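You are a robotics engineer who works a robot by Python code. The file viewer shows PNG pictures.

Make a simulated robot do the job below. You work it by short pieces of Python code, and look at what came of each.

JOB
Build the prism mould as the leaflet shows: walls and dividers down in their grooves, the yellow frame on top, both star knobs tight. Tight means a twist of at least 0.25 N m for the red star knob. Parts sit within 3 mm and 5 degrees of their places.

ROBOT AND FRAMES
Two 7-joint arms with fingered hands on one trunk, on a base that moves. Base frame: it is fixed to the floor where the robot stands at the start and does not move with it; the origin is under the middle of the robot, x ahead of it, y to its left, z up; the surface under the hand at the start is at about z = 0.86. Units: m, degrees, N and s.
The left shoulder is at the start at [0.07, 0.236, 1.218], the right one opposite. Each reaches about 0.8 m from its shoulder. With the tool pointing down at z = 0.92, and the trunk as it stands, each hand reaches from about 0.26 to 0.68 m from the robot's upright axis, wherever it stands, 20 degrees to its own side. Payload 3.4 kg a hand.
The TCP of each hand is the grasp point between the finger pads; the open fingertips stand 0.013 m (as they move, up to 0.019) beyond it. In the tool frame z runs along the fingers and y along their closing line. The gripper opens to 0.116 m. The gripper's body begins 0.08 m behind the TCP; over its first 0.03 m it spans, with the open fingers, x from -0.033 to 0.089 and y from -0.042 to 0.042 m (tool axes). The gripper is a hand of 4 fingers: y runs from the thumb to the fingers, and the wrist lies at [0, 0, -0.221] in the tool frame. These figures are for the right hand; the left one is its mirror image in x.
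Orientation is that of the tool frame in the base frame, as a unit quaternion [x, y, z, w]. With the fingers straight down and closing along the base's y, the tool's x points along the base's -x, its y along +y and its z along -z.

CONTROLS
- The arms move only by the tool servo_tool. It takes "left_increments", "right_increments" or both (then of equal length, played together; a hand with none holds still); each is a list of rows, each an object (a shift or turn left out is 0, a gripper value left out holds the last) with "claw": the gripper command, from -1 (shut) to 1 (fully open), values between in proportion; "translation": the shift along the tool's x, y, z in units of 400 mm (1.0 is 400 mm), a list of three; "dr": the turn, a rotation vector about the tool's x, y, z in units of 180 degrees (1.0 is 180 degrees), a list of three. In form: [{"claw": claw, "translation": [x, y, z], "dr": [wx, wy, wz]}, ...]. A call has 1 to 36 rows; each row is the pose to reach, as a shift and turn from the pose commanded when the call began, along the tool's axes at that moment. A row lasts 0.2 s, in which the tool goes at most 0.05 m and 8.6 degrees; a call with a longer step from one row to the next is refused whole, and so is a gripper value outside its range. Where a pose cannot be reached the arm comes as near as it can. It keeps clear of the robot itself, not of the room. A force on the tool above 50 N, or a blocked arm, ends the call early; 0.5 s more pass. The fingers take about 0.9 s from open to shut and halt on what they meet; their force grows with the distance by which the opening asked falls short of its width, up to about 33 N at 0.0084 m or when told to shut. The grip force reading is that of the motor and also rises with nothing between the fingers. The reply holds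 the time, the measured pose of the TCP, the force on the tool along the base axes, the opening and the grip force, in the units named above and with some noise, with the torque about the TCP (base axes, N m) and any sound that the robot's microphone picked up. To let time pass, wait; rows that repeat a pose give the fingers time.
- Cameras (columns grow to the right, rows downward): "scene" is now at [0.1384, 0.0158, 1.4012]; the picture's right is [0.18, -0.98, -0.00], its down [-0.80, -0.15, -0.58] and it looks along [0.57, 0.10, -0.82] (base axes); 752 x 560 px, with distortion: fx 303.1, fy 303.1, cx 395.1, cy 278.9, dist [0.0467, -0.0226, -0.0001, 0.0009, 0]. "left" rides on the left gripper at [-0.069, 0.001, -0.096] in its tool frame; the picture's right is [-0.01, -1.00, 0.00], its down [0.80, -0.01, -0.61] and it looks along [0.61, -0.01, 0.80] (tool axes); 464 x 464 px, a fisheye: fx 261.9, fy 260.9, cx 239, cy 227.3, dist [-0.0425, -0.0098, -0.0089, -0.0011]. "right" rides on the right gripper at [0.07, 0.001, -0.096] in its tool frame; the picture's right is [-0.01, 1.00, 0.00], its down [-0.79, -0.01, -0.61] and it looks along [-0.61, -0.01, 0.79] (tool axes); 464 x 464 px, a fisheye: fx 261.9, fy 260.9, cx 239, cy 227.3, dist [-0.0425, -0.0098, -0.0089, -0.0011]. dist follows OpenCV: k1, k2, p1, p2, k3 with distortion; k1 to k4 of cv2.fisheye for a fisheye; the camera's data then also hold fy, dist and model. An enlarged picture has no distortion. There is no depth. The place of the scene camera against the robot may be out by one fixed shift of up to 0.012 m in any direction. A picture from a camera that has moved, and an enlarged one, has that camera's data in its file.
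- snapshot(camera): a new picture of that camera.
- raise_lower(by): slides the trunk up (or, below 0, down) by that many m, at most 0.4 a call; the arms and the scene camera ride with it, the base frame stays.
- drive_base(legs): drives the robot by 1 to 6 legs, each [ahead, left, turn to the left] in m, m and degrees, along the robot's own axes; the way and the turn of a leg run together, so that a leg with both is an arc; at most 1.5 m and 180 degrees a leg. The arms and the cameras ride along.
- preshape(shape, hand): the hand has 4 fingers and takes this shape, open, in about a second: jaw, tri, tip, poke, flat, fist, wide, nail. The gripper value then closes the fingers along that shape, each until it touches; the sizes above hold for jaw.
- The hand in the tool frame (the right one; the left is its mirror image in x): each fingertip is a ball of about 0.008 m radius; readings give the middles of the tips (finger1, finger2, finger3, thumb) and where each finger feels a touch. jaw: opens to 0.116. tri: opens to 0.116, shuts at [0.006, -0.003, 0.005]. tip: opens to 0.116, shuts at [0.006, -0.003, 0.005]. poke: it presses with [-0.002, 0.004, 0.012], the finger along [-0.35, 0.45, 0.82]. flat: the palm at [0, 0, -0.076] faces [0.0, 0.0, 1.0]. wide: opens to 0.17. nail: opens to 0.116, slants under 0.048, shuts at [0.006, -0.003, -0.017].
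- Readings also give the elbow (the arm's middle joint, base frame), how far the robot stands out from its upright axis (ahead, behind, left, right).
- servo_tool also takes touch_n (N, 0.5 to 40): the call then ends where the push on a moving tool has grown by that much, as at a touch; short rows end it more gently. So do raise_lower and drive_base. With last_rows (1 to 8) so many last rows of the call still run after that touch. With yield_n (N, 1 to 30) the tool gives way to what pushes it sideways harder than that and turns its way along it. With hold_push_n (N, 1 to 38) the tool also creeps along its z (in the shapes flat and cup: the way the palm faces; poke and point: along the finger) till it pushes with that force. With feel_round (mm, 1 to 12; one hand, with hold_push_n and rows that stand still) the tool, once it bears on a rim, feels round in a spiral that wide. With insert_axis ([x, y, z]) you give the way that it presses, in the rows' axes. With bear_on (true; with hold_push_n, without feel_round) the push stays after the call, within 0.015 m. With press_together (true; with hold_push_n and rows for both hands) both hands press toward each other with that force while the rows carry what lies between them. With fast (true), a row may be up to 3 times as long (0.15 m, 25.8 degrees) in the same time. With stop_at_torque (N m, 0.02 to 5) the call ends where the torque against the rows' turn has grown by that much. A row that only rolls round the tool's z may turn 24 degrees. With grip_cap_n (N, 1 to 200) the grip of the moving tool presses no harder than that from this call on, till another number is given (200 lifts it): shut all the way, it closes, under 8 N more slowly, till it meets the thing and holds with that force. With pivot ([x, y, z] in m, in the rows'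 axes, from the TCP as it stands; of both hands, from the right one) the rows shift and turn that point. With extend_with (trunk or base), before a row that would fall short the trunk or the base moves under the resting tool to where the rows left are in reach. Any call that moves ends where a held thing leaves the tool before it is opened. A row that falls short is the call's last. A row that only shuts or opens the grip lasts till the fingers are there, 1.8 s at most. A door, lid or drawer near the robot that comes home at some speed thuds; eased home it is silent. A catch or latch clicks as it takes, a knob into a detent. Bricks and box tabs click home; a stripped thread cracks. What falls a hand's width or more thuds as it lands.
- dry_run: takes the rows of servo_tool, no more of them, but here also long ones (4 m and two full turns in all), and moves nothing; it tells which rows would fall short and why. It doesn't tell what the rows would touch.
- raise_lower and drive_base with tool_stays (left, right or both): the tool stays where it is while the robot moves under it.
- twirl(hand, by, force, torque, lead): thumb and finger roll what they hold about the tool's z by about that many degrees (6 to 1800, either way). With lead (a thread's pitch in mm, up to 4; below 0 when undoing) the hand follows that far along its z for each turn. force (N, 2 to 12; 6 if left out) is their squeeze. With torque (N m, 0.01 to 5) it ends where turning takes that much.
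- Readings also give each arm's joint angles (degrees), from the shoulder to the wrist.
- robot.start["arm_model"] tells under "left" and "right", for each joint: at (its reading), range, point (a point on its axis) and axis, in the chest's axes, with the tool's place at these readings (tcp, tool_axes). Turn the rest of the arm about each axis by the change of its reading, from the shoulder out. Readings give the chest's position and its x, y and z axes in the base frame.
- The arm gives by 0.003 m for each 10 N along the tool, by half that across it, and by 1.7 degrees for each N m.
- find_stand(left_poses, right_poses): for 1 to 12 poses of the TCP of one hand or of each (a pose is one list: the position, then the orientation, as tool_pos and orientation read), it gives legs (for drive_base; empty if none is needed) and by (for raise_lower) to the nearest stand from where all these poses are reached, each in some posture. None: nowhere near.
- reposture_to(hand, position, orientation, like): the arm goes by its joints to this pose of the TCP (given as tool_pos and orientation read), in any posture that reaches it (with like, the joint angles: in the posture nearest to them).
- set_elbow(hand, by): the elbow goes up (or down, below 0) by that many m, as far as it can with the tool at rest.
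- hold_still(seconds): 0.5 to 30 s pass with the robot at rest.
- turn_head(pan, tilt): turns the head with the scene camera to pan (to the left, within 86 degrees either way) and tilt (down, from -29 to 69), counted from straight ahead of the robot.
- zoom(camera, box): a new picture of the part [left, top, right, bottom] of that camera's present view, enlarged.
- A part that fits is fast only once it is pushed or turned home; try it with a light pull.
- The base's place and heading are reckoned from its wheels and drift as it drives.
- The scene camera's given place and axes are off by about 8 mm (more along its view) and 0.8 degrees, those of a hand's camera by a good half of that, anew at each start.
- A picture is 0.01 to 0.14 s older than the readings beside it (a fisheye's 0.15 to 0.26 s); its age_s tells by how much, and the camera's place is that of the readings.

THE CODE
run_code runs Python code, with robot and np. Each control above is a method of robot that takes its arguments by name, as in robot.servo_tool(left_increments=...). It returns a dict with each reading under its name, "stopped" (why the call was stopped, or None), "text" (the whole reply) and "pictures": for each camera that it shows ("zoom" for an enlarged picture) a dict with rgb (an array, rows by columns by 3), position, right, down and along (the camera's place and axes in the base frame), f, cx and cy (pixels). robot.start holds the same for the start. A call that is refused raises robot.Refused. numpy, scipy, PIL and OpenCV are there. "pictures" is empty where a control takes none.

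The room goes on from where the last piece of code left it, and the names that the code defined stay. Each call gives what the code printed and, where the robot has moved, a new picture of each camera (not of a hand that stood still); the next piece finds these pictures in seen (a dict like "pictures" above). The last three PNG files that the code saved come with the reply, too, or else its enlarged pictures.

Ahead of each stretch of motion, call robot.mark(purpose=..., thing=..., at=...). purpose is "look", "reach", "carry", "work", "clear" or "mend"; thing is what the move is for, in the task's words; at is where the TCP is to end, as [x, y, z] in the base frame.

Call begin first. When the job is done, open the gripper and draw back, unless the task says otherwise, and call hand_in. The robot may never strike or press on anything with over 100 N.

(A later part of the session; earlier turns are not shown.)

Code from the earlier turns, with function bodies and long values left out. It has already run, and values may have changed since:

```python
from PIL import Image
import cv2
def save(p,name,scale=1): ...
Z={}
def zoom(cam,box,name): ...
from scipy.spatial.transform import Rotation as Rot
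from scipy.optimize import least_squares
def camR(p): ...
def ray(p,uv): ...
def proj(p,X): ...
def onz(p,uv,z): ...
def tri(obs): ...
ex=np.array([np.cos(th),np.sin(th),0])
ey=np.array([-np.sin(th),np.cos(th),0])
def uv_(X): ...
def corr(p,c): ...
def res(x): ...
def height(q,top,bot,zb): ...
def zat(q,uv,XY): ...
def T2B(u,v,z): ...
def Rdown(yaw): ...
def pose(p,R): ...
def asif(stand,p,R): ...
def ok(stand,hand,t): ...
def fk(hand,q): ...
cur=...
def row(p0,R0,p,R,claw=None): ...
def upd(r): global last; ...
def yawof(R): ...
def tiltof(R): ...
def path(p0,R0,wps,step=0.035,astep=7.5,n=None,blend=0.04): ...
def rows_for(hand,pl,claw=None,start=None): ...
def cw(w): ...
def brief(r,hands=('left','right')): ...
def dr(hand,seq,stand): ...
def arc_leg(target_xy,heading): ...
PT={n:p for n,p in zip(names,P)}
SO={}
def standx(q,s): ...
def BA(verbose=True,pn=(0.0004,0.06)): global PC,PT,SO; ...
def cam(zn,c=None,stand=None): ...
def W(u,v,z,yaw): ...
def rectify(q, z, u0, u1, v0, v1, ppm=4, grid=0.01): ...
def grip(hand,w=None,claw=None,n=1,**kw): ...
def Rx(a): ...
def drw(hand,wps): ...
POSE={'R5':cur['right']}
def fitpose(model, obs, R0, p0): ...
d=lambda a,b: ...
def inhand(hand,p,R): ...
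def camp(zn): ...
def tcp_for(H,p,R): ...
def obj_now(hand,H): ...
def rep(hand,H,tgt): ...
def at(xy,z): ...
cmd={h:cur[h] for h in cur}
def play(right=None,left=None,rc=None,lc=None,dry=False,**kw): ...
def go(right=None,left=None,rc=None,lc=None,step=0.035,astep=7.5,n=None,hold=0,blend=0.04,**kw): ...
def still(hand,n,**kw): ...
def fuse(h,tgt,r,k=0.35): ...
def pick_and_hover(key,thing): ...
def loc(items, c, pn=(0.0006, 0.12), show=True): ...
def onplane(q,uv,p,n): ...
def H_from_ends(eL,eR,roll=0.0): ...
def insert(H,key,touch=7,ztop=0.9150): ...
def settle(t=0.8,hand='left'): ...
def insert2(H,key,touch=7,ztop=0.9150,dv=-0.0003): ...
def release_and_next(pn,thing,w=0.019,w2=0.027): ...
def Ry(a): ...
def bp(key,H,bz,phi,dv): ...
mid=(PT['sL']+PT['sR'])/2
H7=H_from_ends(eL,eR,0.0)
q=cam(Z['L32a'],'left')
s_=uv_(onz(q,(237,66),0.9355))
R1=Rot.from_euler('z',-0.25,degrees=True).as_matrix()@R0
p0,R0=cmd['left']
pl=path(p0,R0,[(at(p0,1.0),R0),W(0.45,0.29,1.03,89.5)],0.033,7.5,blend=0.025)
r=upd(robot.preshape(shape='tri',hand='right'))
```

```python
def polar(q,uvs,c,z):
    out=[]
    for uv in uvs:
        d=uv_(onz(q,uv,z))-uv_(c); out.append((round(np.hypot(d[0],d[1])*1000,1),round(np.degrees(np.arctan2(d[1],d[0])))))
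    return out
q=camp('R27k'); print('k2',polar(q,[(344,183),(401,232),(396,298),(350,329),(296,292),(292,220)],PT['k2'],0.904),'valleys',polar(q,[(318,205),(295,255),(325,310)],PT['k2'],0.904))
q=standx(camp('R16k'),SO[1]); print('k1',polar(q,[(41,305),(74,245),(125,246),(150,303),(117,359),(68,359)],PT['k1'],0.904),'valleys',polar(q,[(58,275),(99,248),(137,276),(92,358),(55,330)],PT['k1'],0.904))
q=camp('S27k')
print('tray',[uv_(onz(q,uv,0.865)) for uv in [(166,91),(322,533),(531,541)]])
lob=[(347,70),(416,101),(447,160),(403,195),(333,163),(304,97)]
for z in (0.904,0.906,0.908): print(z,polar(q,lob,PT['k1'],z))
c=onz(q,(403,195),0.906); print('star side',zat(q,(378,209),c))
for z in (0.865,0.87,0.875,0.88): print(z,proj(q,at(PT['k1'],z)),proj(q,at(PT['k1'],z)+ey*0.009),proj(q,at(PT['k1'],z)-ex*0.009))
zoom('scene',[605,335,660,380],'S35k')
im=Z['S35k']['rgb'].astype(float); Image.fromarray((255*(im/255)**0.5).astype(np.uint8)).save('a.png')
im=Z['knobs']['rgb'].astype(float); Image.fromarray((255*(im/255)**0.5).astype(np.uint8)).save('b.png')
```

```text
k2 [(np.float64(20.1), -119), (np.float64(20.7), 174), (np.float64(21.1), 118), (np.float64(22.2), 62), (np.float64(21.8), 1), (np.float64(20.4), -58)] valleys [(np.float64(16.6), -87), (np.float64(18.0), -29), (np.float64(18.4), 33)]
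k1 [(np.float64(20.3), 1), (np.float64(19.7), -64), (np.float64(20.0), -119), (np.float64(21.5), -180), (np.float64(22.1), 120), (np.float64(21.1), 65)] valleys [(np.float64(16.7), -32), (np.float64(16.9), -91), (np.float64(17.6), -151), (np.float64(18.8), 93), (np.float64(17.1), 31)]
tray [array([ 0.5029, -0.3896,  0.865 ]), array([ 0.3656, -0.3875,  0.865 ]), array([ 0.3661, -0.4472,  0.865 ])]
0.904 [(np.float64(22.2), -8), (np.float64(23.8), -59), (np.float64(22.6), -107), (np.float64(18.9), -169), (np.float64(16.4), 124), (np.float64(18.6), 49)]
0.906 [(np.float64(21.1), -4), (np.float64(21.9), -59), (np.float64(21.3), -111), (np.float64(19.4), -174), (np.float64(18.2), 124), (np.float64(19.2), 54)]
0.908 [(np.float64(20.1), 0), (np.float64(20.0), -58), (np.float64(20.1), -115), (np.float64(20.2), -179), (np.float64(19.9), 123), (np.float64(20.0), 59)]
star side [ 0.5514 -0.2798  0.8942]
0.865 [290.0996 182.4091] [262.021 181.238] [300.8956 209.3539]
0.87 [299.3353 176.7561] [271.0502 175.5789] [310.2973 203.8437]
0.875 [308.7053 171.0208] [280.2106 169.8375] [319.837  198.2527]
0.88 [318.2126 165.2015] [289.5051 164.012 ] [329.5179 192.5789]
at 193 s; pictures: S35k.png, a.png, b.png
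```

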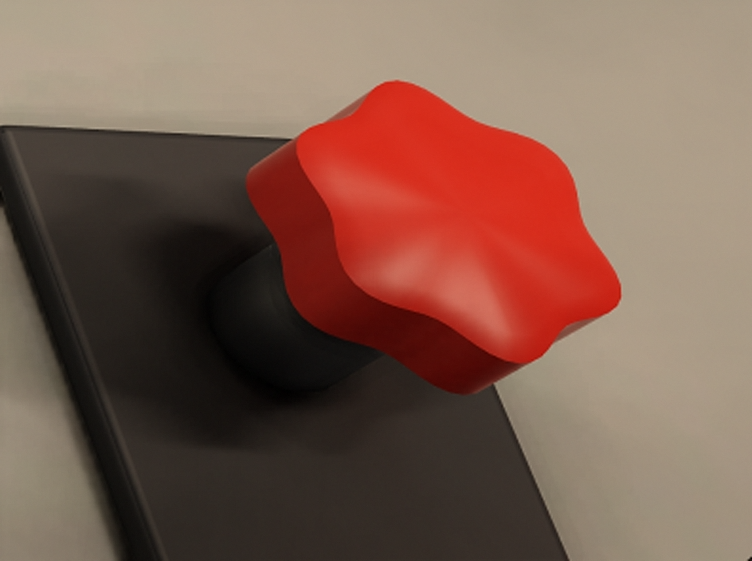

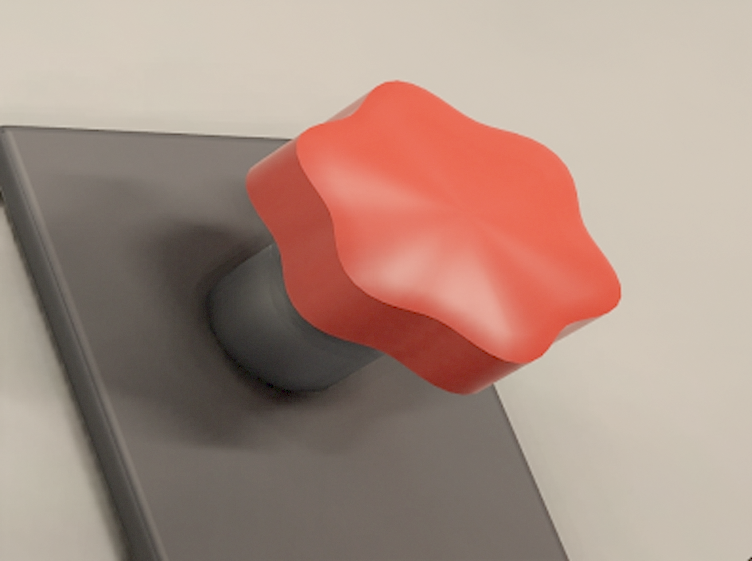

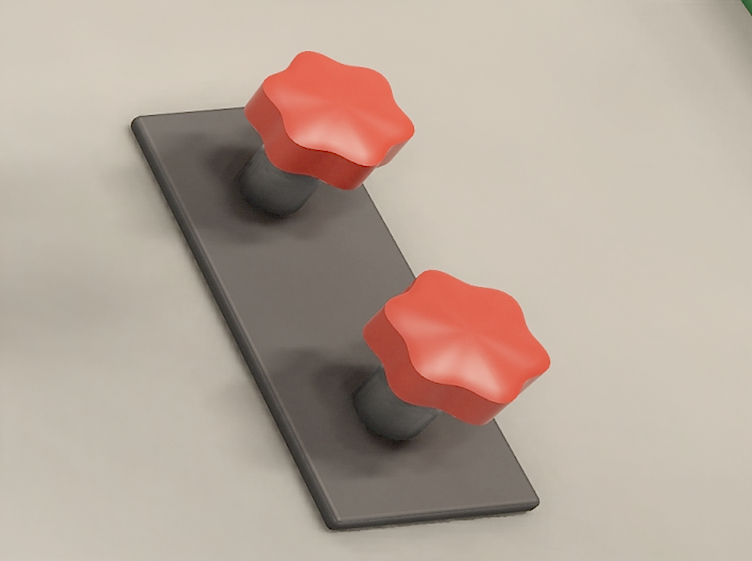

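```python
cmd['right']=cur['right']
wr=[W(0.44,-0.39,0.99,125),W(0.4663,-0.422,0.945,190)]
if go(right=wr,rc=cw(0.05),dry=True,astep=8):
    r=go(right=wr,rc=cw(0.05),astep=7.8,hold=1); print(r['right_fingertips'])
```

```text
every row is in reach
t=196.9 stopped=None
 right: uvz=[ 0.4659 -0.4224  0.9432] yaw=-170.12 tilt=[-0.23  0.01] F=[0.2, -0.4, -0.1] T=[0.01, 0.03, -0.02] w=0.0498 gf=0.0 q=[71.3, 78.3, -81.3, 112.4, -96.9, 82.6, -73.2]
 right joints allow a turn about the tool's z of: [240.0, -100.0]
   right meas-cmd mm [-0.4 -0.4 -1.8] deg [ 0.05 -0.22  0.12]
[[0.0187, 0.0334, 0.0051], [-0.019, 0.0335, 0.0047], [-0.0186, -0.0332, 0.0048], [0.0184, -0.0332, 0.0042]]
at 197 s; pictures: scene, right
```

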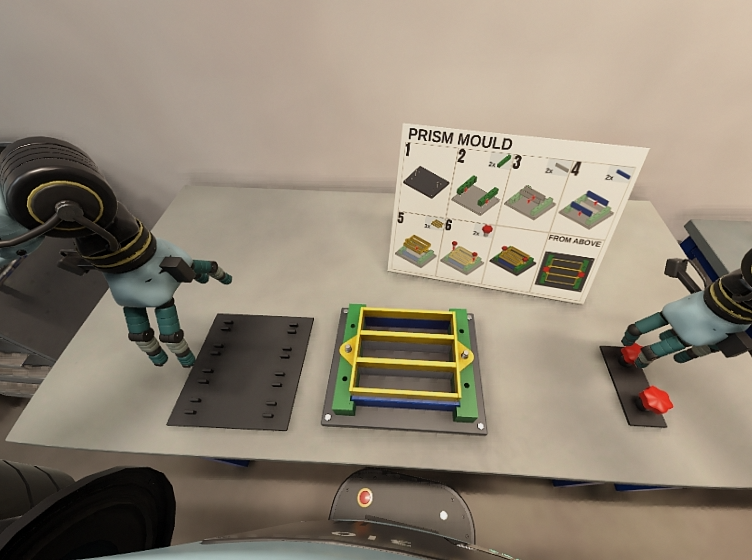

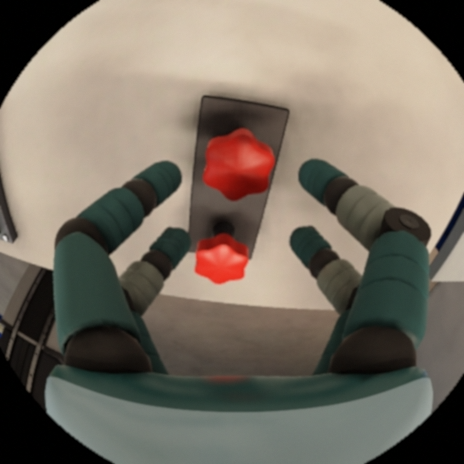

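```python
def redcentre(p,seed,z):
    im=p['rgb'].astype(int); m=((im[...,0]>110)&(im[...,0]>1.7*im[...,1])).astype(np.uint8)
    n,lab=cv2.connectedComponents(m); m=(lab==lab[seed[1],seed[0]]).astype(np.uint8)
    return m
zoom('right',[190,110,290,215],'R36k')
q=cam(Z['R36k'],'right')
Image.fromarray(rectify(q,0.908,0.44,0.505,-0.452,-0.387,ppm=8)).save('a.png')
```

```text
at 197 s; pictures: R36k.png, a.png
```

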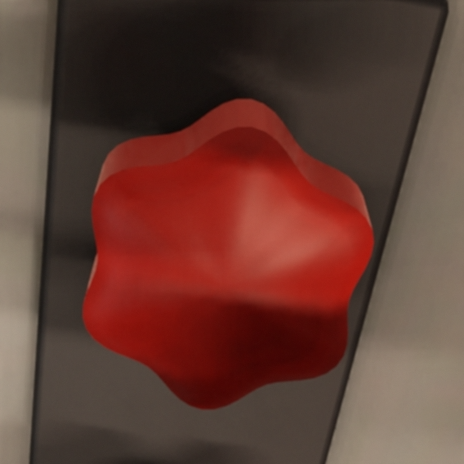

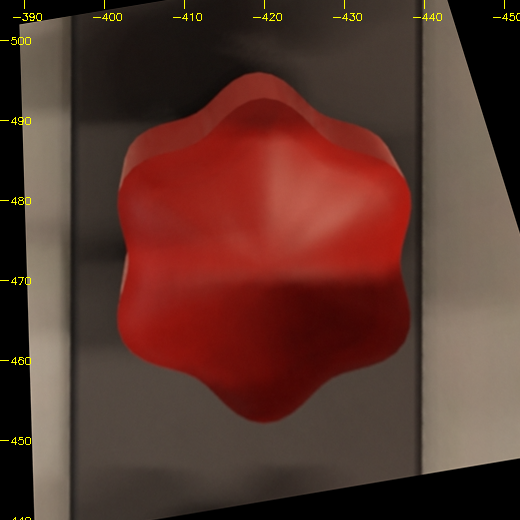

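```python
pg=T2B(0.4726,-0.4201,0.9065); Rg=Rdown(16+210)
r=go(right=[(pg+[0,0,0.02],Rg),(pg,Rg)],step=0.01,astep=7,blend=0.008,touch_n=5)
if r['stopped'] is None: r=grip('right',claw=-1,grip_cap_n=20)
```

```text
t=199.1 stopped=None
 right: uvz=[ 0.4729 -0.4214  0.9076] yaw=-150.20 tilt=[ 0.13 -0.1 ] F=[-0.1, 0.7, 0.3] T=[0.0, 0.03, -0.01] w=0.0498 gf=0.1 q=[71.1, 75.5, -86.6, 109.6, -99.9, 77.6, -92.3]
 right joints allow a turn about the tool's z of: [260.0, -80.0]
   right meas-cmd mm [ 0.3 -1.3  1.1] deg [-0.15  0.06  0.2 ]
t=200.9 stopped=None
 right: uvz=[ 0.4728 -0.4215  0.9072] yaw=-150.20 tilt=[ 0.13 -0.1 ] F=[0.8, -0.2, 0.4] T=[0.01, 0.0, -0.02] w=0.0192 gf=15.4 q=[71.1, 75.5, -86.6, 109.6, -99.9, 77.5, -92.3]
 right_touch: [[0.015, 0.0128, 0.0039], [-0.0146, 0.0114, 0.0034], [-0.0146, -0.0125, 0.004], [0.0146, -0.0117, 0.0039]] | right joints allow a turn about the tool's z of: [260.0, -80.0]
 tips [[0.0194, 0.0163, 0.0033], [-0.0187, 0.0157, 0.0034], [-0.0191, -0.0157, 0.0039], [0.0192, -0.0156, 0.0035]]
at 201 s; pictures: scene, right
```

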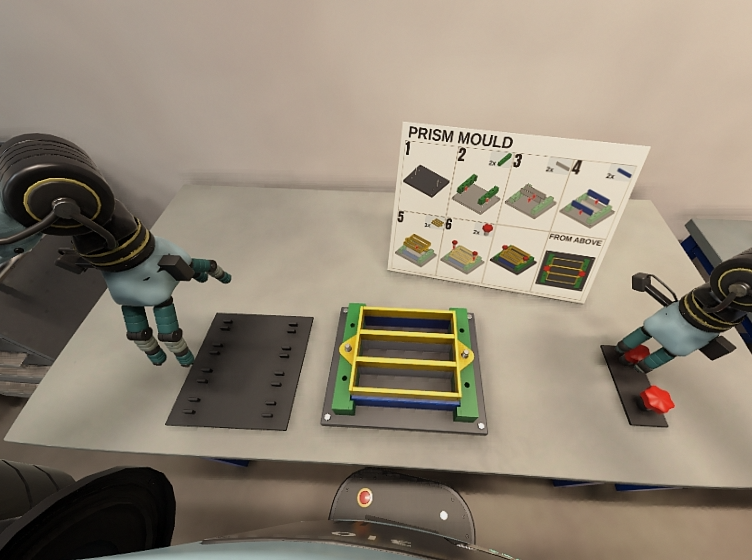

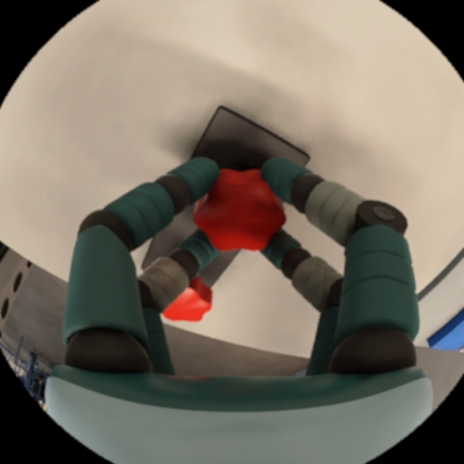

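```python
zoom('right',[185,150,295,265],'R37k'); POSE['R37']=cur['right']
p0,R0=cmd['right']
wr=[(at(p0,0.96),R0),W(0.47,-0.33,1.005,235),W(0.455,-0.1,1.005,290),(at(PT['sL'],1.005),Rdown(16+335)),(at(PT['sL'],0.986),Rdown(16+340))]
if go(right=wr,step=0.032,astep=7.5,blend=0.02,dry=True):
    robot.mark(purpose='carry',thing='first red star knob to the left stud',at=list(map(float,at(PT['sL'],0.977))))
    r=go(right=wr,step=0.032,astep=7.5,blend=0.02,hold=1)
    zoom('left',[190,280,300,385],'L38z')
    zoom('scene',[305,305,385,375],'S38z')
    zoom('right',[185,150,295,265],'R38k')
```

```text
every row is in reach
t=207.1 stopped=None
 right: uvz=[0.4495 0.0796 0.9873] yaw=-20.13 tilt=[ 0.07 -0.14] F=[0.4, 0.3, 0.9] T=[0.02, 0.03, 0.01] w=0.0193 gf=20.0 q=[84.6, -9.2, -89.2, 87.0, -95.7, 91.4, -161.4]
 right_touch: [[0.0143, 0.0127, 0.0043], [-0.0153, 0.012, 0.0039], [-0.015, -0.012, 0.0037], [0.0162, -0.0119, 0.0036]] | right joints allow a turn about the tool's z of: [340.0, -10.0]
   right meas-cmd mm [0.7 0.4 1.3] deg [ 0.11 -0.12  0.13]
at 207 s; pictures: scene, right, L38z.png, S38z.png, R38k.png
```

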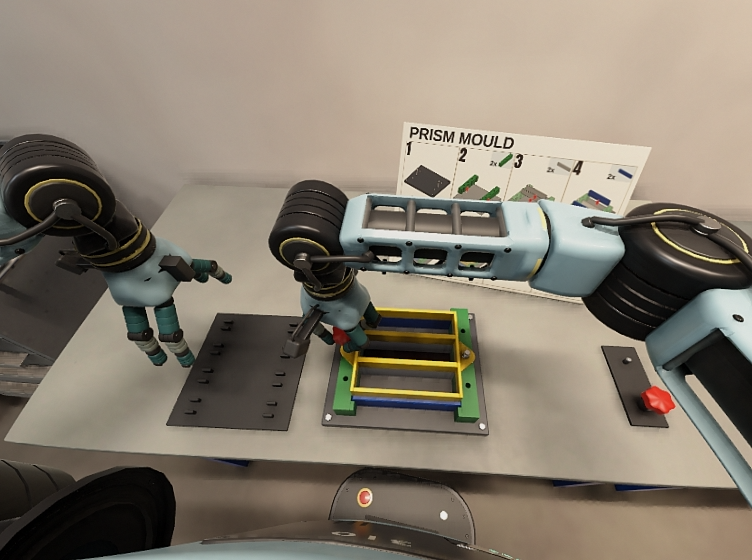

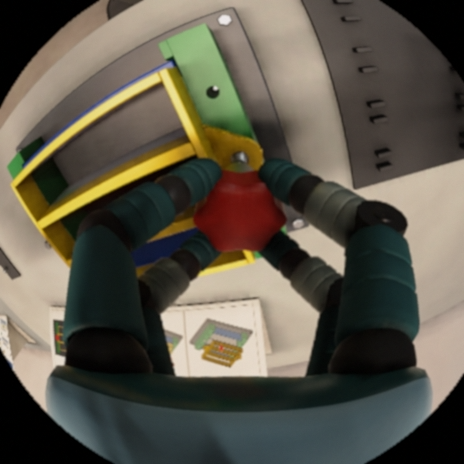

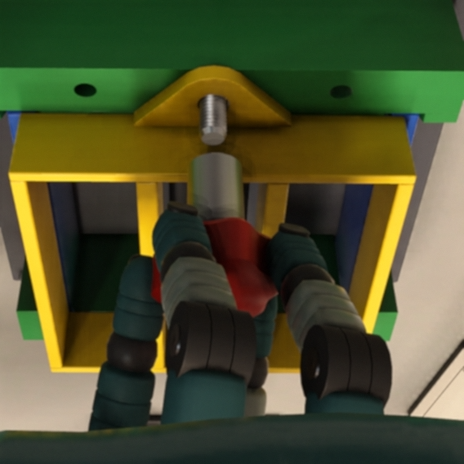

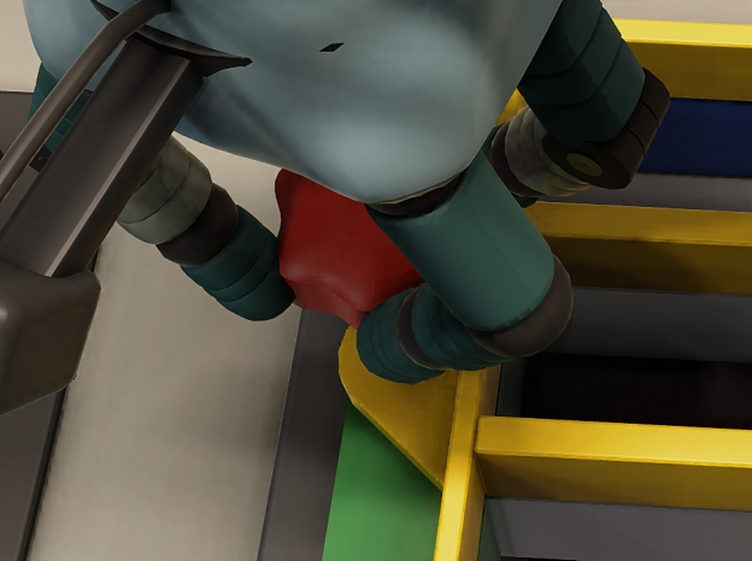

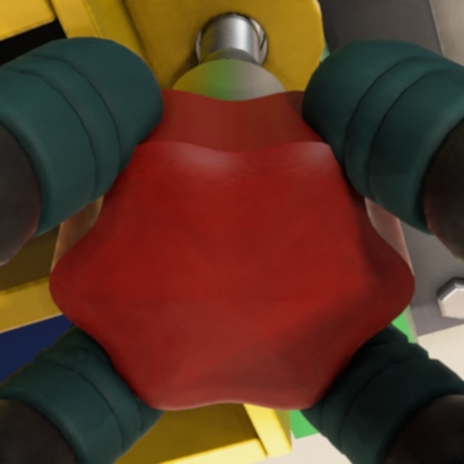

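```python
qL,=loc([('L38z',dict(lN2=(85,90),lF2=(341,91),sL=(213,139)))],'left')
qR=cam(Z['R38k'],'right')
def circ_fit(obs,x0):
    def f(x):
        r=[]
        for q,uvs in obs:
            for uv in uvs: p=onz(q,uv,x[2]); r.append((np.linalg.norm(p[:2]-x[:2])-x[3])*1000)
        return r
    s=least_squares(f,x0,x_scale=0.001); return s.x,np.abs(s.fun).max()
x,e=circ_fit([(qL,[(191.5,165),(200,156),(216,152.5),(233,156),(241.5,165)]),(qR,[(174,88),(196,68),(231,59),(265,69),(284,90)])],np.r_[PT['sL'][:2],0.945,0.009])
print(uv_(x[:3]),x[3],e,'stud',uv_(PT['sL']),'in hand',cur['right'][1].T@(x[:3]-cur['right'][0])*1000)
x2,e=circ_fit([(qR,[(196,47),(208,22),(231,13),(256,22),(268,47)]),(qL,[(197,105),(213,94),(229,105)])],np.r_[PT['sL'][:2],0.922,0.0058]); print('ear hole',uv_(x2[:3]),x2[3],e)
zt_=cur['right'][0][2]+0.001
ps=[cur['right'][1].T@(onz(qR,uv,zt_)-cur['right'][0])*1000 for uv in [(52,283),(414,283),(145,143),(325,143),(150,404),(310,406)]]; print(np.array(ps),np.mean(ps,axis=0))
```

```text
loc left [-0.13  0.13  0.01] [ 0.5  0.5 -0. ] res 1.5
[0.4497 0.0788 0.9469] 0.009029008806629062 0.43501778187789336 stud [0.4487 0.0792 0.9356] in hand [-0.4492 -0.5302 40.4045]
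ear hole [0.4492 0.0796 0.9218] 0.005800034102651952 0.4279944085499041
[[ -0.1201 -20.6233  -0.96  ]
 [ -0.5305  20.2013  -1.0378]
 [ 17.3432  -9.096   -1.0184]
 [ 17.1609   9.2982  -1.0535]
 [-18.6369 -10.6099  -0.9409]
 [-19.174    9.2219  -0.9781]] [-0.6596 -0.268  -0.9981]
at 207 s; pictures: none, as the robot has not moved
```

```python
HK=(np.array([-0.00045,-0.0005,0.0404]),np.eye(3)); sLx=(PT['sL']*2+at(x2[:3],PT['sL'][2]))/3
Rk=Rdown(16+340)
zs=[0.945,0.942,0.9395,0.9375,0.936,0.9345,0.933,0.9315,0.930,0.9285,0.927]
r=play(right=[tcp_for(HK,at(sLx,z),Rk) for z in zs],touch_n=4); rep('right',HK,sLx)
zoom('left',[190,280,300,385],'L39z')
```

```text
t=210.1 stopped=stopped in row 11 (right hand): the force on the tool changed by as much as was asked; the commanded pose now lies on the row's line, as far along as the tool got
 right: uvz=[0.4477 0.0788 0.9679] yaw=-20.13 tilt=[ 0.18 -0.18] F=[2.0, -1.3, -1.0] T=[0.02, -0.07, 0.04] w=0.0193 gf=20.0 q=[83.1, -9.5, -91.3, 86.6, -97.1, 89.5, -161.2]
 right_touch: [[0.0153, 0.0116, 0.0026], [-0.0152, 0.0119, 0.0044], [-0.0146, -0.0116, 0.0043], [0.0149, -0.0124, 0.0043]] | right joints allow a turn about the tool's z of: [340.0, -10.0] | stopped in row 11 (right hand): the force on the tool changed by as much as was asked; the commanded pose now lies on the row's line, as far along as the tool got
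  obj [0.448  0.078  0.9275] err mm [-0.8643 -1.3021] yaw -20.13 tilt [ 0.18 -0.18]
at 210 s; pictures: scene, right, L39z.png
```

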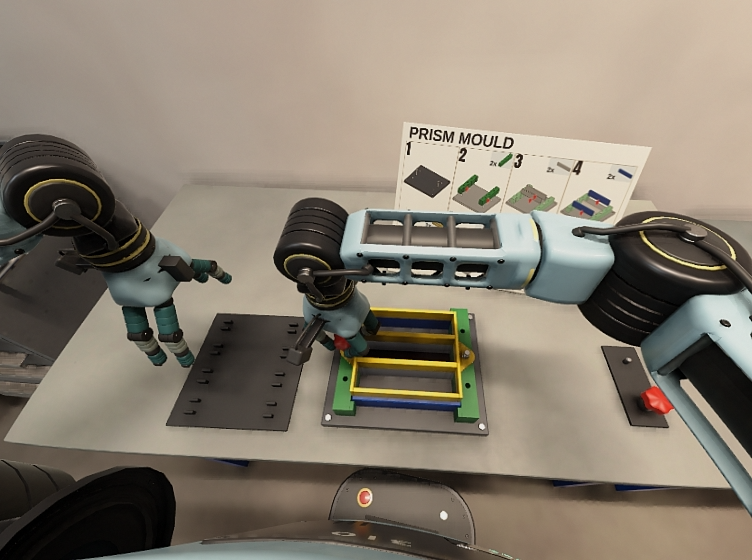

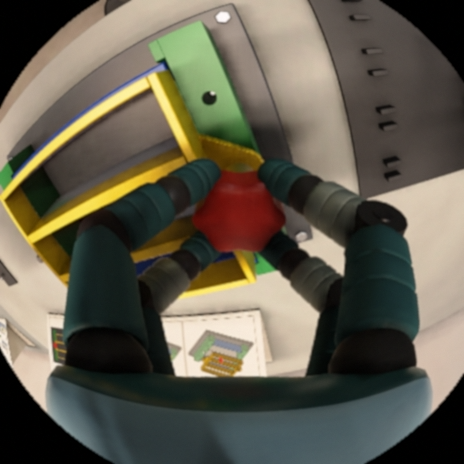

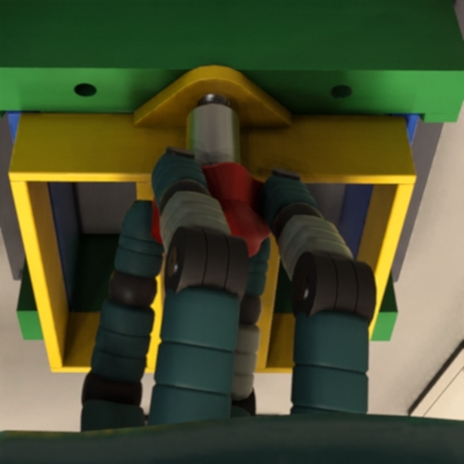

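```python
robot.mark(purpose='work',thing='screw the first red star knob tight',at=list(map(float,at(sLx,0.962))))
def roll(deg,step=20,dz=0.0,claw=None,shift=(0,0),**kw):
    n=int(np.ceil(abs(deg)/step)); a=np.linspace(0,deg,n+1)[1:]
    rows=[{'dr':[0,0,float(x/180)]} for x in a]
    if dz or any(shift):
        for i,rw in enumerate(rows): f=(i+1)/n; rw['translation']=[float(shift[0]*f/0.4),float(shift[1]*f/0.4),float(dz*f/0.4)]
    if claw is not None:
        for rw in rows: rw['claw']=claw
    r=upd(robot.servo_tool(right_increments=rows,**kw)); brief(r,('right',)); cmd['right']=cur['right']; return r
r=roll(300,step=20,hold_push_n=4,stop_at_torque=0.3); rep('right',HK,sLx)
zoom('left',[190,280,300,385],'L40z')
```

```text
t=213.7 stopped=None
 right: uvz=[0.4471 0.0795 0.9665] yaw=40.21 tilt=[0.09 0.14] F=[2.5, -2.8, 1.4] T=[0.0, 0.01, 0.03] w=0.0194 gf=20.3 q=[70.6, -10.3, -81.7, 86.5, -110.3, 100.0, 135.8]
 right_touch: [[0.0148, 0.0115, 0.0031], [-0.0155, 0.0119, 0.0045], [-0.0149, -0.0122, 0.0046], [0.0157, -0.0123, 0.0042]] | right joints allow a turn about the tool's z of: [40.0, -310.0]
  obj [0.4479 0.0795 0.9261] err mm [-1.0224  0.2235] yaw 40.21 tilt [0.09 0.14]
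at 214 s; pictures: scene, right, L40z.png
```

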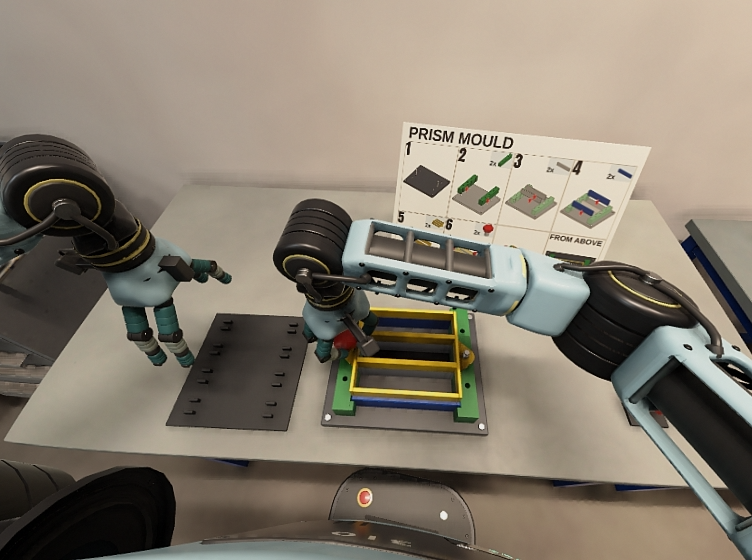

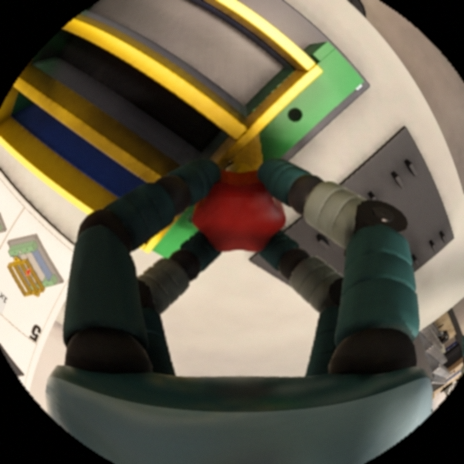

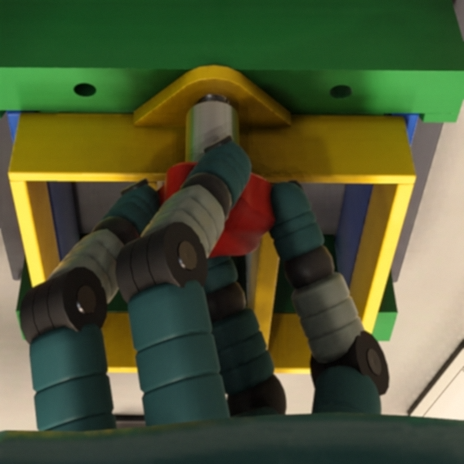

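```python
def stroke(axis,zt,back=300,fwd=300,cap=20,tq=0.3,step=20):
    r=upd(robot.servo_tool(right_increments=[{'claw':cw(0.05)}]))
    if r['stopped'] is not None: print(r['stopped']); return r
    p,R=cur['right']; d=R.T@(at(axis,zt)-p)
    r=roll(-back,step=23,dz=float(np.clip(d[2],-0.002,0.002)),shift=tuple(np.clip(0.6*d[:2],-0.001,0.001))) if False else roll(-back,step=23)
    if r['stopped'] is not None: return r
    r=grip('right',claw=-1,grip_cap_n=cap)
    if r['stopped'] is not None or len(r.get('right_touch') or [])<4: print('CHECK grip'); r['stopped']='grip'; return r
    return roll(fwd,step=step,hold_push_n=3,stop_at_torque=tq)
r=stroke(sLx,0.9665)
zoom('left',[190,280,300,385],'L41z')
```

```text
t=218.8 stopped=None
 right: uvz=[0.4477 0.0798 0.9652] yaw=-20.01 tilt=[0.07 0.22] F=[0.8, -0.5, -0.6] T=[-0.03, -0.01, -0.01] w=0.0509 gf=0.0 q=[85.1, -9.3, -93.7, 86.8, -94.9, 86.6, -161.1]
 right joints allow a turn about the tool's z of: [340.0, -10.0]
t=220.8 stopped=None
 right: uvz=[0.448  0.0801 0.9649] yaw=-20.01 tilt=[0.04 0.11] F=[1.5, -1.6, 0.3] T=[-0.04, -0.02, 0.04] w=0.0208 gf=13.9 q=[85.1, -9.6, -93.7, 86.4, -94.8, 86.6, -161.2]
 right_touch: [[0.0146, 0.011, 0.0028], [-0.0151, 0.0121, 0.0036], [-0.0156, -0.0135, 0.0047], [0.0152, -0.0132, 0.0042]] | right joints allow a turn about the tool's z of: [340.0, -10.0]
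 tips [[0.0192, 0.0156, 0.0027], [-0.0188, 0.0164, 0.004], [-0.019, -0.0164, 0.003], [0.02, -0.0161, 0.0042]]
t=224.5 stopped=None
 right: uvz=[0.4463 0.079  0.9635] yaw=39.79 tilt=[-0.02  0.11] F=[1.2, -2.4, 4.3] T=[0.04, 0.0, 0.06] w=0.0213 gf=20.3 q=[76.4, -9.5, -87.2, 86.4, -103.9, 93.9, 137.7]
 right_touch: [[0.0152, 0.0113, 0.003], [-0.015, 0.0124, 0.0039], [-0.0145, -0.0135, 0.0039], [0.0158, -0.0122, 0.003]] | right joints allow a turn about the tool's z of: [40.0, -310.0]
at 224 s; pictures: scene, right, L41z.png
```

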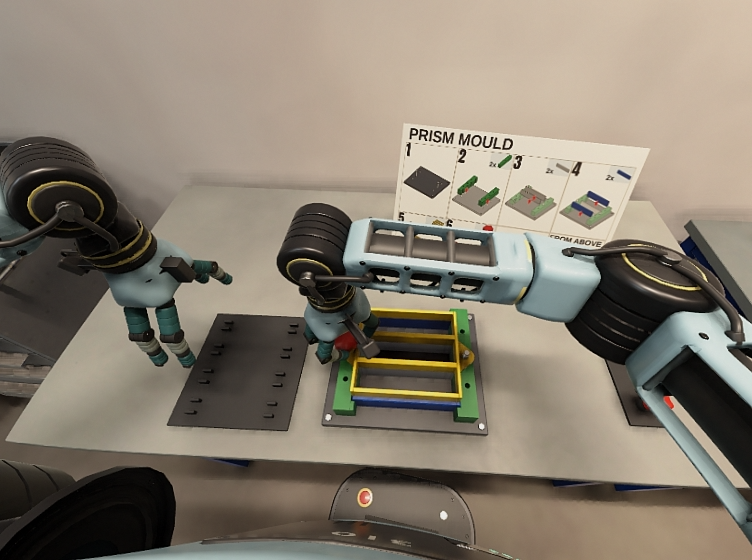

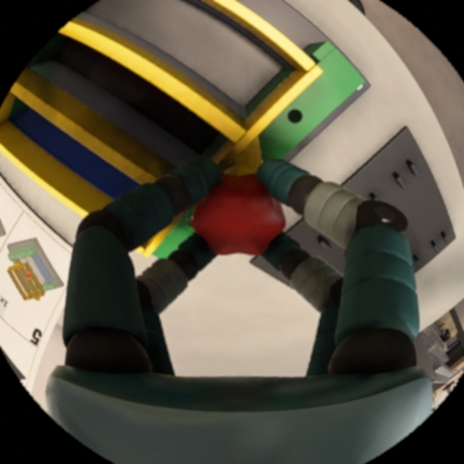

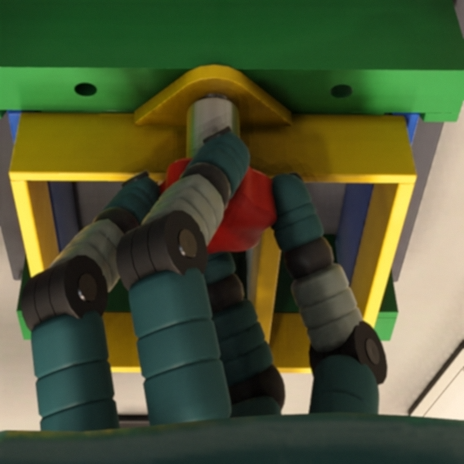

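```python
def stroke(up=0.0012,back=300,fwd=300,cap=20,tq=0.3,step=20):
    r=upd(robot.servo_tool(right_increments=[{'claw':cw(0.05)}]))
    if r['stopped'] is not None: print(r['stopped']); return r
    try: r=roll(-back,step=23,dz=-up)
    except robot.Refused as e:
        print('refused',e); r=roll(-back,step=23)
    if r['stopped'] is not None: return r
    r=grip('right',claw=-1,grip_cap_n=cap)
    if r['stopped'] is not None or len(r.get('right_touch') or [])<4: print('CHECK grip'); r['stopped']='grip'; return r
    return roll(fwd,step=step,hold_push_n=3,stop_at_torque=tq)
for i in range(2):
    r=stroke(up=0.0015,cap=25)
    if r['stopped'] is not None: break
zoom('left',[190,280,300,385],'L42z')
```

```text
t=230.0 stopped=None
 right: uvz=[0.4467 0.0797 0.9626] yaw=-20.13 tilt=[-0.04 -0.11] F=[-1.0, 0.4, 0.6] T=[0.01, -0.01, -0.02] w=0.0502 gf=0.0 q=[87.0, -9.9, -95.3, 86.2, -92.6, 85.0, -161.1]
 right joints allow a turn about the tool's z of: [340.0, -10.0]
t=231.9 stopped=None
 right: uvz=[0.4474 0.0794 0.9622] yaw=-20.13 tilt=[-0.14 -0.07] F=[0.0, -1.5, 1.0] T=[0.0, 0.01, 0.04] w=0.0196 gf=20.1 q=[86.9, -9.9, -95.4, 86.2, -92.7, 85.0, -161.0]
 right_touch: [[0.0154, 0.0118, 0.0042], [-0.0151, 0.0123, 0.0038], [-0.015, -0.0137, 0.0037], [0.0147, -0.0114, 0.0045]] | right joints allow a turn about the tool's z of: [340.0, -10.0]
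 tips [[0.0188, 0.0153, 0.004], [-0.0193, 0.0169, 0.004], [-0.0188, -0.0181, 0.0042], [0.0185, -0.0146, 0.0037]]
t=235.5 stopped=None
 right: uvz=[0.4476 0.0805 0.9613] yaw=39.69 tilt=[ 0.02 -0.11] F=[0.3, -5.2, 1.7] T=[-0.03, 0.02, 0.02] w=0.0182 gf=25.1 q=[82.1, -9.7, -91.9, 86.2, -97.9, 89.1, 138.6]
 right_touch: [[0.0151, 0.0109, 0.0036], [-0.015, 0.012, 0.0029], [-0.0145, -0.0132, 0.0038], [0.0157, -0.0112, 0.0039]] | right joints allow a turn about the tool's z of: [30.0, -310.0]
t=240.5 stopped=None
 right: uvz=[0.4481 0.0801 0.9613] yaw=-20.13 tilt=[-0.04 -0.11] F=[0.5, 0.6, 0.9] T=[0.02, 0.04, 0.0] w=0.0512 gf=0.1 q=[88.5, -10.0, -96.8, 86.3, -91.2, 83.3, -161.1]
 right joints allow a turn about the tool's z of: [330.0, -10.0]
t=242.4 stopped=None
 right: uvz=[0.4481 0.0806 0.9616] yaw=-20.24 tilt=[-0.04 -0.11] F=[0.1, -0.1, 0.0] T=[0.0, -0.04, 0.01] w=0.0218 gf=17.4 q=[88.5, -10.1, -96.8, 86.2, -91.2, 83.4, -161.0]
 right_touch: [[0.0146, 0.0121, 0.005], -, [-0.0138, -0.0162, 0.0055], [0.0138, -0.0137, 0.0044]] | right joints allow a turn about the tool's z of: [330.0, -10.0]
 tips [[0.0185, 0.017, 0.0049], [-0.019, 0.0185, 0.0049], [-0.0191, -0.0208, 0.0054], [0.0193, -0.0196, 0.0047]]
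t=246.0 stopped=None
 right: uvz=[0.4471 0.0791 0.9586] yaw=39.69 tilt=[-0.02  0.11] F=[0.5, -3.4, 1.4] T=[0.04, -0.06, 0.03] w=0.0199 gf=25.1 q=[86.4, -9.7, -95.6, 86.4, -93.3, 84.6, 139.2]
 right_touch: [[0.0145, 0.011, 0.0038], [-0.0144, 0.0127, 0.0041], [-0.0155, -0.0135, 0.0032], [0.0159, -0.012, 0.003]] | right joints allow a turn about the tool's z of: [30.0, -310.0]
at 246 s; pictures: scene, right, L42z.png
```

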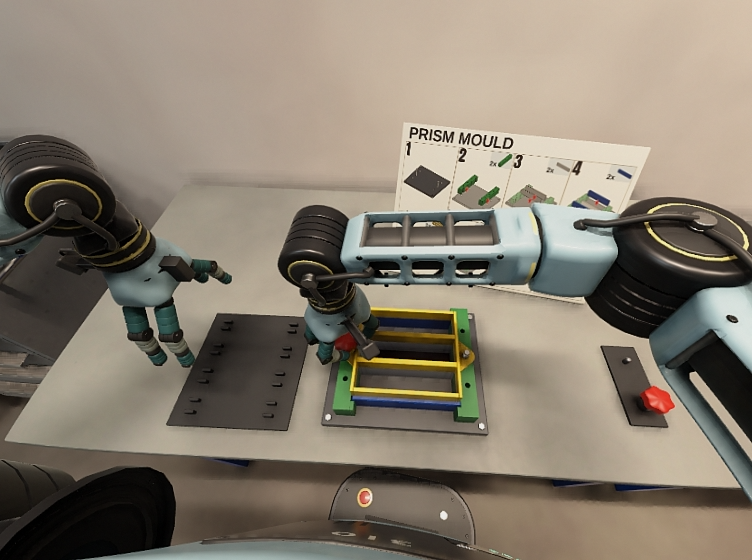

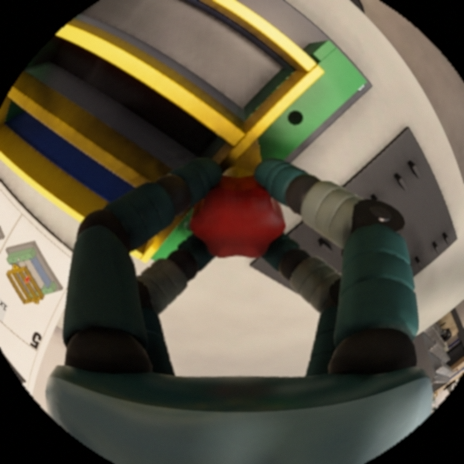

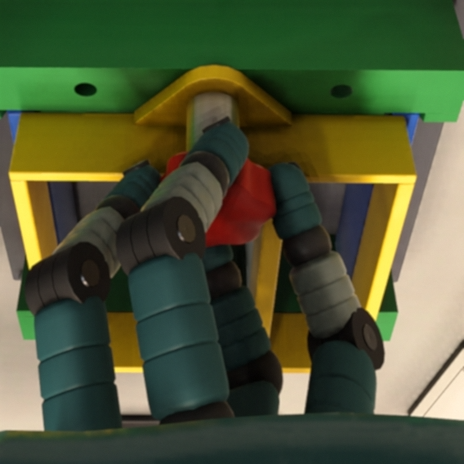

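```python
r=stroke(up=0.004,cap=200,tq=0.3,step=10)
zoom('left',[190,280,300,385],'L43z')
```

```text
t=250.6 stopped=None
 right: uvz=[0.4476 0.0805 0.9627] yaw=-20.01 tilt=[ 0.11 -0.04] F=[0.1, -0.8, -0.7] T=[-0.01, 0.01, -0.01] w=0.0511 gf=0.0 q=[89.4, -10.1, -97.4, 86.4, -90.3, 82.6, -161.1]
 right joints allow a turn about the tool's z of: [330.0, -10.0]
t=252.8 stopped=None
 right: uvz=[0.4461 0.0803 0.9618] yaw=-20.01 tilt=[ 0.22 -0.07] F=[-0.4, -1.7, -0.3] T=[-0.02, -0.05, 0.0] w=0.0207 gf=23.3 q=[89.3, -10.1, -97.5, 86.4, -90.4, 82.5, -161.0]
 right_touch: [[0.0151, 0.011, 0.0025], [-0.0152, 0.012, 0.0035], [-0.0146, -0.0126, 0.0041], [0.0161, -0.0113, 0.0035]] | right joints allow a turn about the tool's z of: [330.0, -10.0]
 tips [[0.0191, 0.0146, 0.0024], [-0.0193, 0.0162, 0.0033], [-0.0193, -0.0164, 0.0036], [0.0197, -0.0154, 0.0028]]
t=259.5 stopped=None
 right: uvz=[0.4471 0.0783 0.9592] yaw=40.31 tilt=[-0.02  0.11] F=[0.8, -6.0, 1.6] T=[0.04, -0.05, 0.21] w=0.0216 gf=33.7 q=[89.1, -10.2, -97.7, 86.2, -90.5, 82.4, 138.5]
 right_touch: [[0.015, 0.0118, 0.0027], [-0.0149, 0.0123, 0.0022], [-0.016, -0.0125, 0.0033], [0.0167, -0.0109, 0.0022]] | right joints allow a turn about the tool's z of: [30.0, -310.0]
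at 259 s; pictures: scene, L43z.png
```

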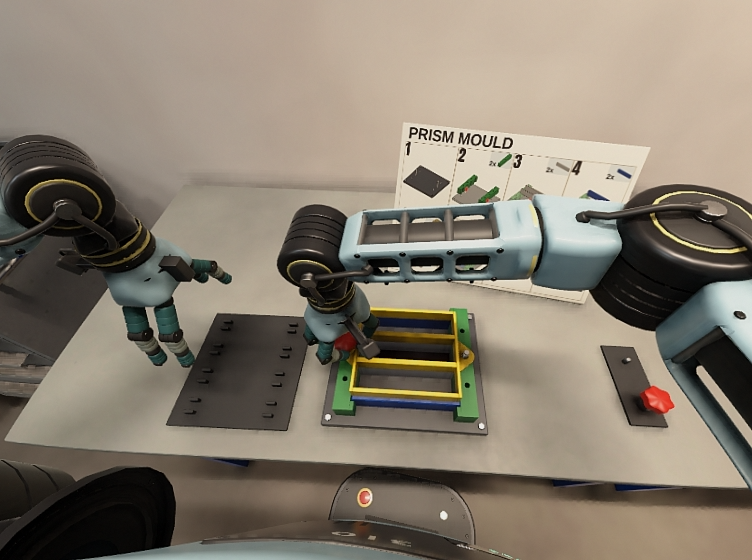

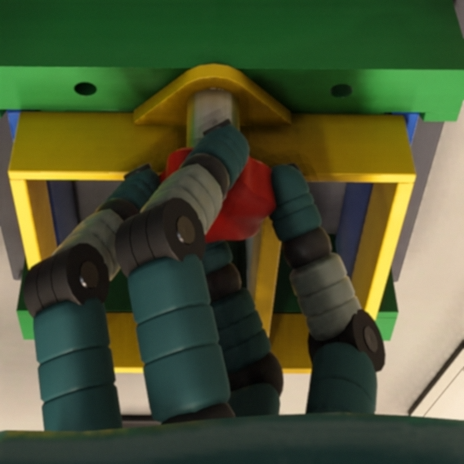

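```python
r=roll(27,step=3,stop_at_torque=0.25)
r=upd(robot.hold_still(seconds=0.5)); print(r['right_torque'],r['right_force'],r['right_touch'])
```

```text
t=262.1 stopped=stopped in row 8 (right hand): the torque grew by the amount asked; the commanded pose is now the measured one
 right: uvz=[0.4471 0.0785 0.9592] yaw=19.75 tilt=[0. 0.] F=[-0.3, -1.7, -0.7] T=[0.02, -0.02, 0.21] w=0.0216 gf=33.1 q=[89.2, -9.9, -97.7, 86.5, -90.5, 82.4, 159.2]
 right_touch: [[0.015, 0.0112, 0.0031], [-0.0152, 0.0112, 0.0032], [-0.0158, -0.0128, 0.0033], [0.0158, -0.0116, 0.003]] | right joints allow a turn about the tool's z of: [10.0, -330.0] | stopped in row 8 (right hand): the torque grew by the amount asked; the commanded pose is now the measured one
[0.07, 0.01, 0.19] [0.5, -0.3, 0.5] [[0.0156, 0.0108, 0.0032], [-0.014, 0.0117, 0.0029], [-0.0157, -0.0132, 0.0032], [0.0163, -0.0102, 0.0037]]
at 263 s; pictures: scene, right
```

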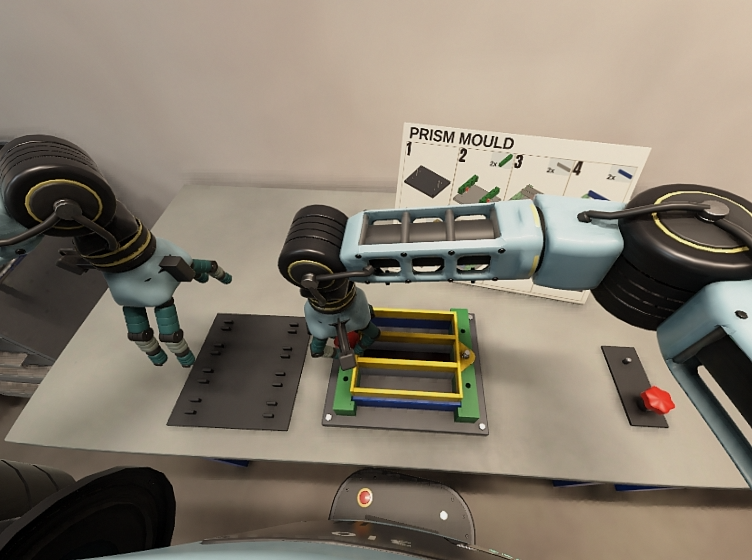

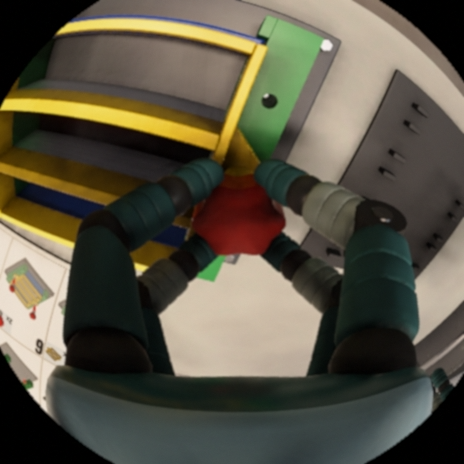

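```python
y0=yawof(cur['right'][1])
rows=[{'dr':[0,0,a/180]} for a in (1,2,3,4,4,4)]
r=upd(robot.servo_tool(right_increments=rows,stop_at_torque=0.4)); brief(r,('right',)); cmd['right']=cur['right']; print('turned',y0-yawof(cur['right'][1]))
```

```text
t=265.3 stopped=None
 right: uvz=[0.4472 0.0785 0.959 ] yaw=16.41 tilt=[-0.11 -0.  ] F=[-0.9, 0.5, 1.3] T=[0.02, -0.01, 0.53] w=0.0217 gf=32.5 q=[89.1, -9.9, -97.7, 86.4, -90.4, 82.4, 162.6]
 right_touch: [[0.0138, 0.0105, 0.0027], [-0.0146, 0.0118, 0.0034], [-0.0159, -0.0132, 0.0034], [0.017, -0.0113, 0.0025]] | right joints allow a turn about the tool's z of: [10.0, -330.0]
turned 3.336440660964655
at 265 s; pictures: scene, right
```

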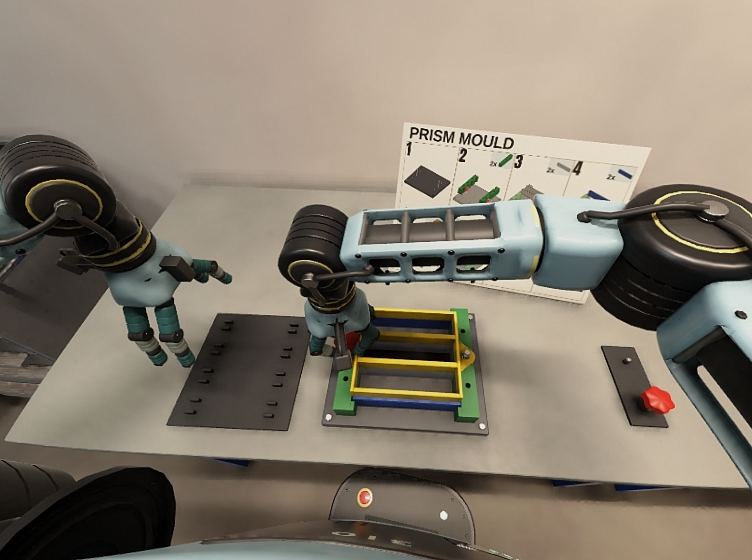

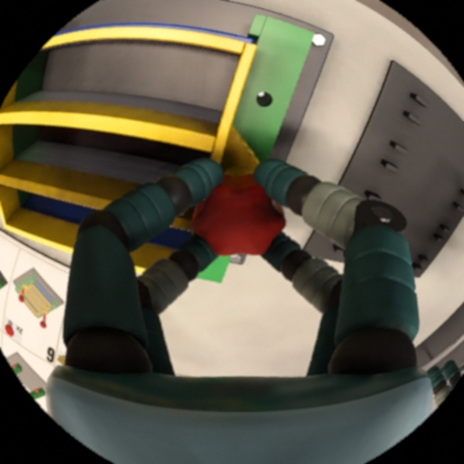

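```python
robot.mark(purpose='clear',thing='first red star knob',at=list(map(float,at(sLx,1.0))))
r=grip('right',w=0.05); cmd['right']=cur['right']; p0,R0=cmd['right']
robot.mark(purpose='reach',thing='second red star knob',at=list(map(float,T2B(0.396,-0.4188,0.9065))))
wr=[(at(p0,1.005),R0),W(0.44,-0.12,1.005,90),W(0.41,-0.34,0.99,170),W(0.396,-0.4188,0.94,210)]
if go(right=wr,step=0.033,astep=7.6,blend=0.02,dry=True):
    r=go(right=wr,step=0.033,astep=7.6,blend=0.02,hold=1)
    zoom('right',[190,110,290,225],'R44k'); q=cam(Z['R44k'],'right')
    Image.fromarray(rectify(q,0.908,0.365,0.43,-0.452,-0.387,ppm=8)).save('a.png')
    zoom('left',[190,280,300,385],'L44z')
```

```text
t=266.5 stopped=None
 right: uvz=[0.4476 0.0798 0.9589] yaw=15.43 tilt=[-0.12 -0.11] F=[-0.2, 0.2, -0.1] T=[-0.01, -0.02, -0.01] w=0.0514 gf=0.1 q=[89.1, -10.0, -97.7, 86.3, -90.4, 82.4, 163.4]
 right joints allow a turn about the tool's z of: [10.0, -330.0]
 tips [[0.019, 0.0337, 0.0038], [-0.0189, 0.0337, 0.0043], [-0.0195, -0.0338, 0.0046], [0.0182, -0.0333, 0.0036]]
right hand would fall short: row 27, 28, 29 (row 27: joint 7 at its end (1 is at the shoulder); short by 0.004 m and 108.0 degrees; another posture of the arm reaches the last pose; with extend_with the robot looks for a place from which the rows are in reach)
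at 267 s; pictures: scene, right
```

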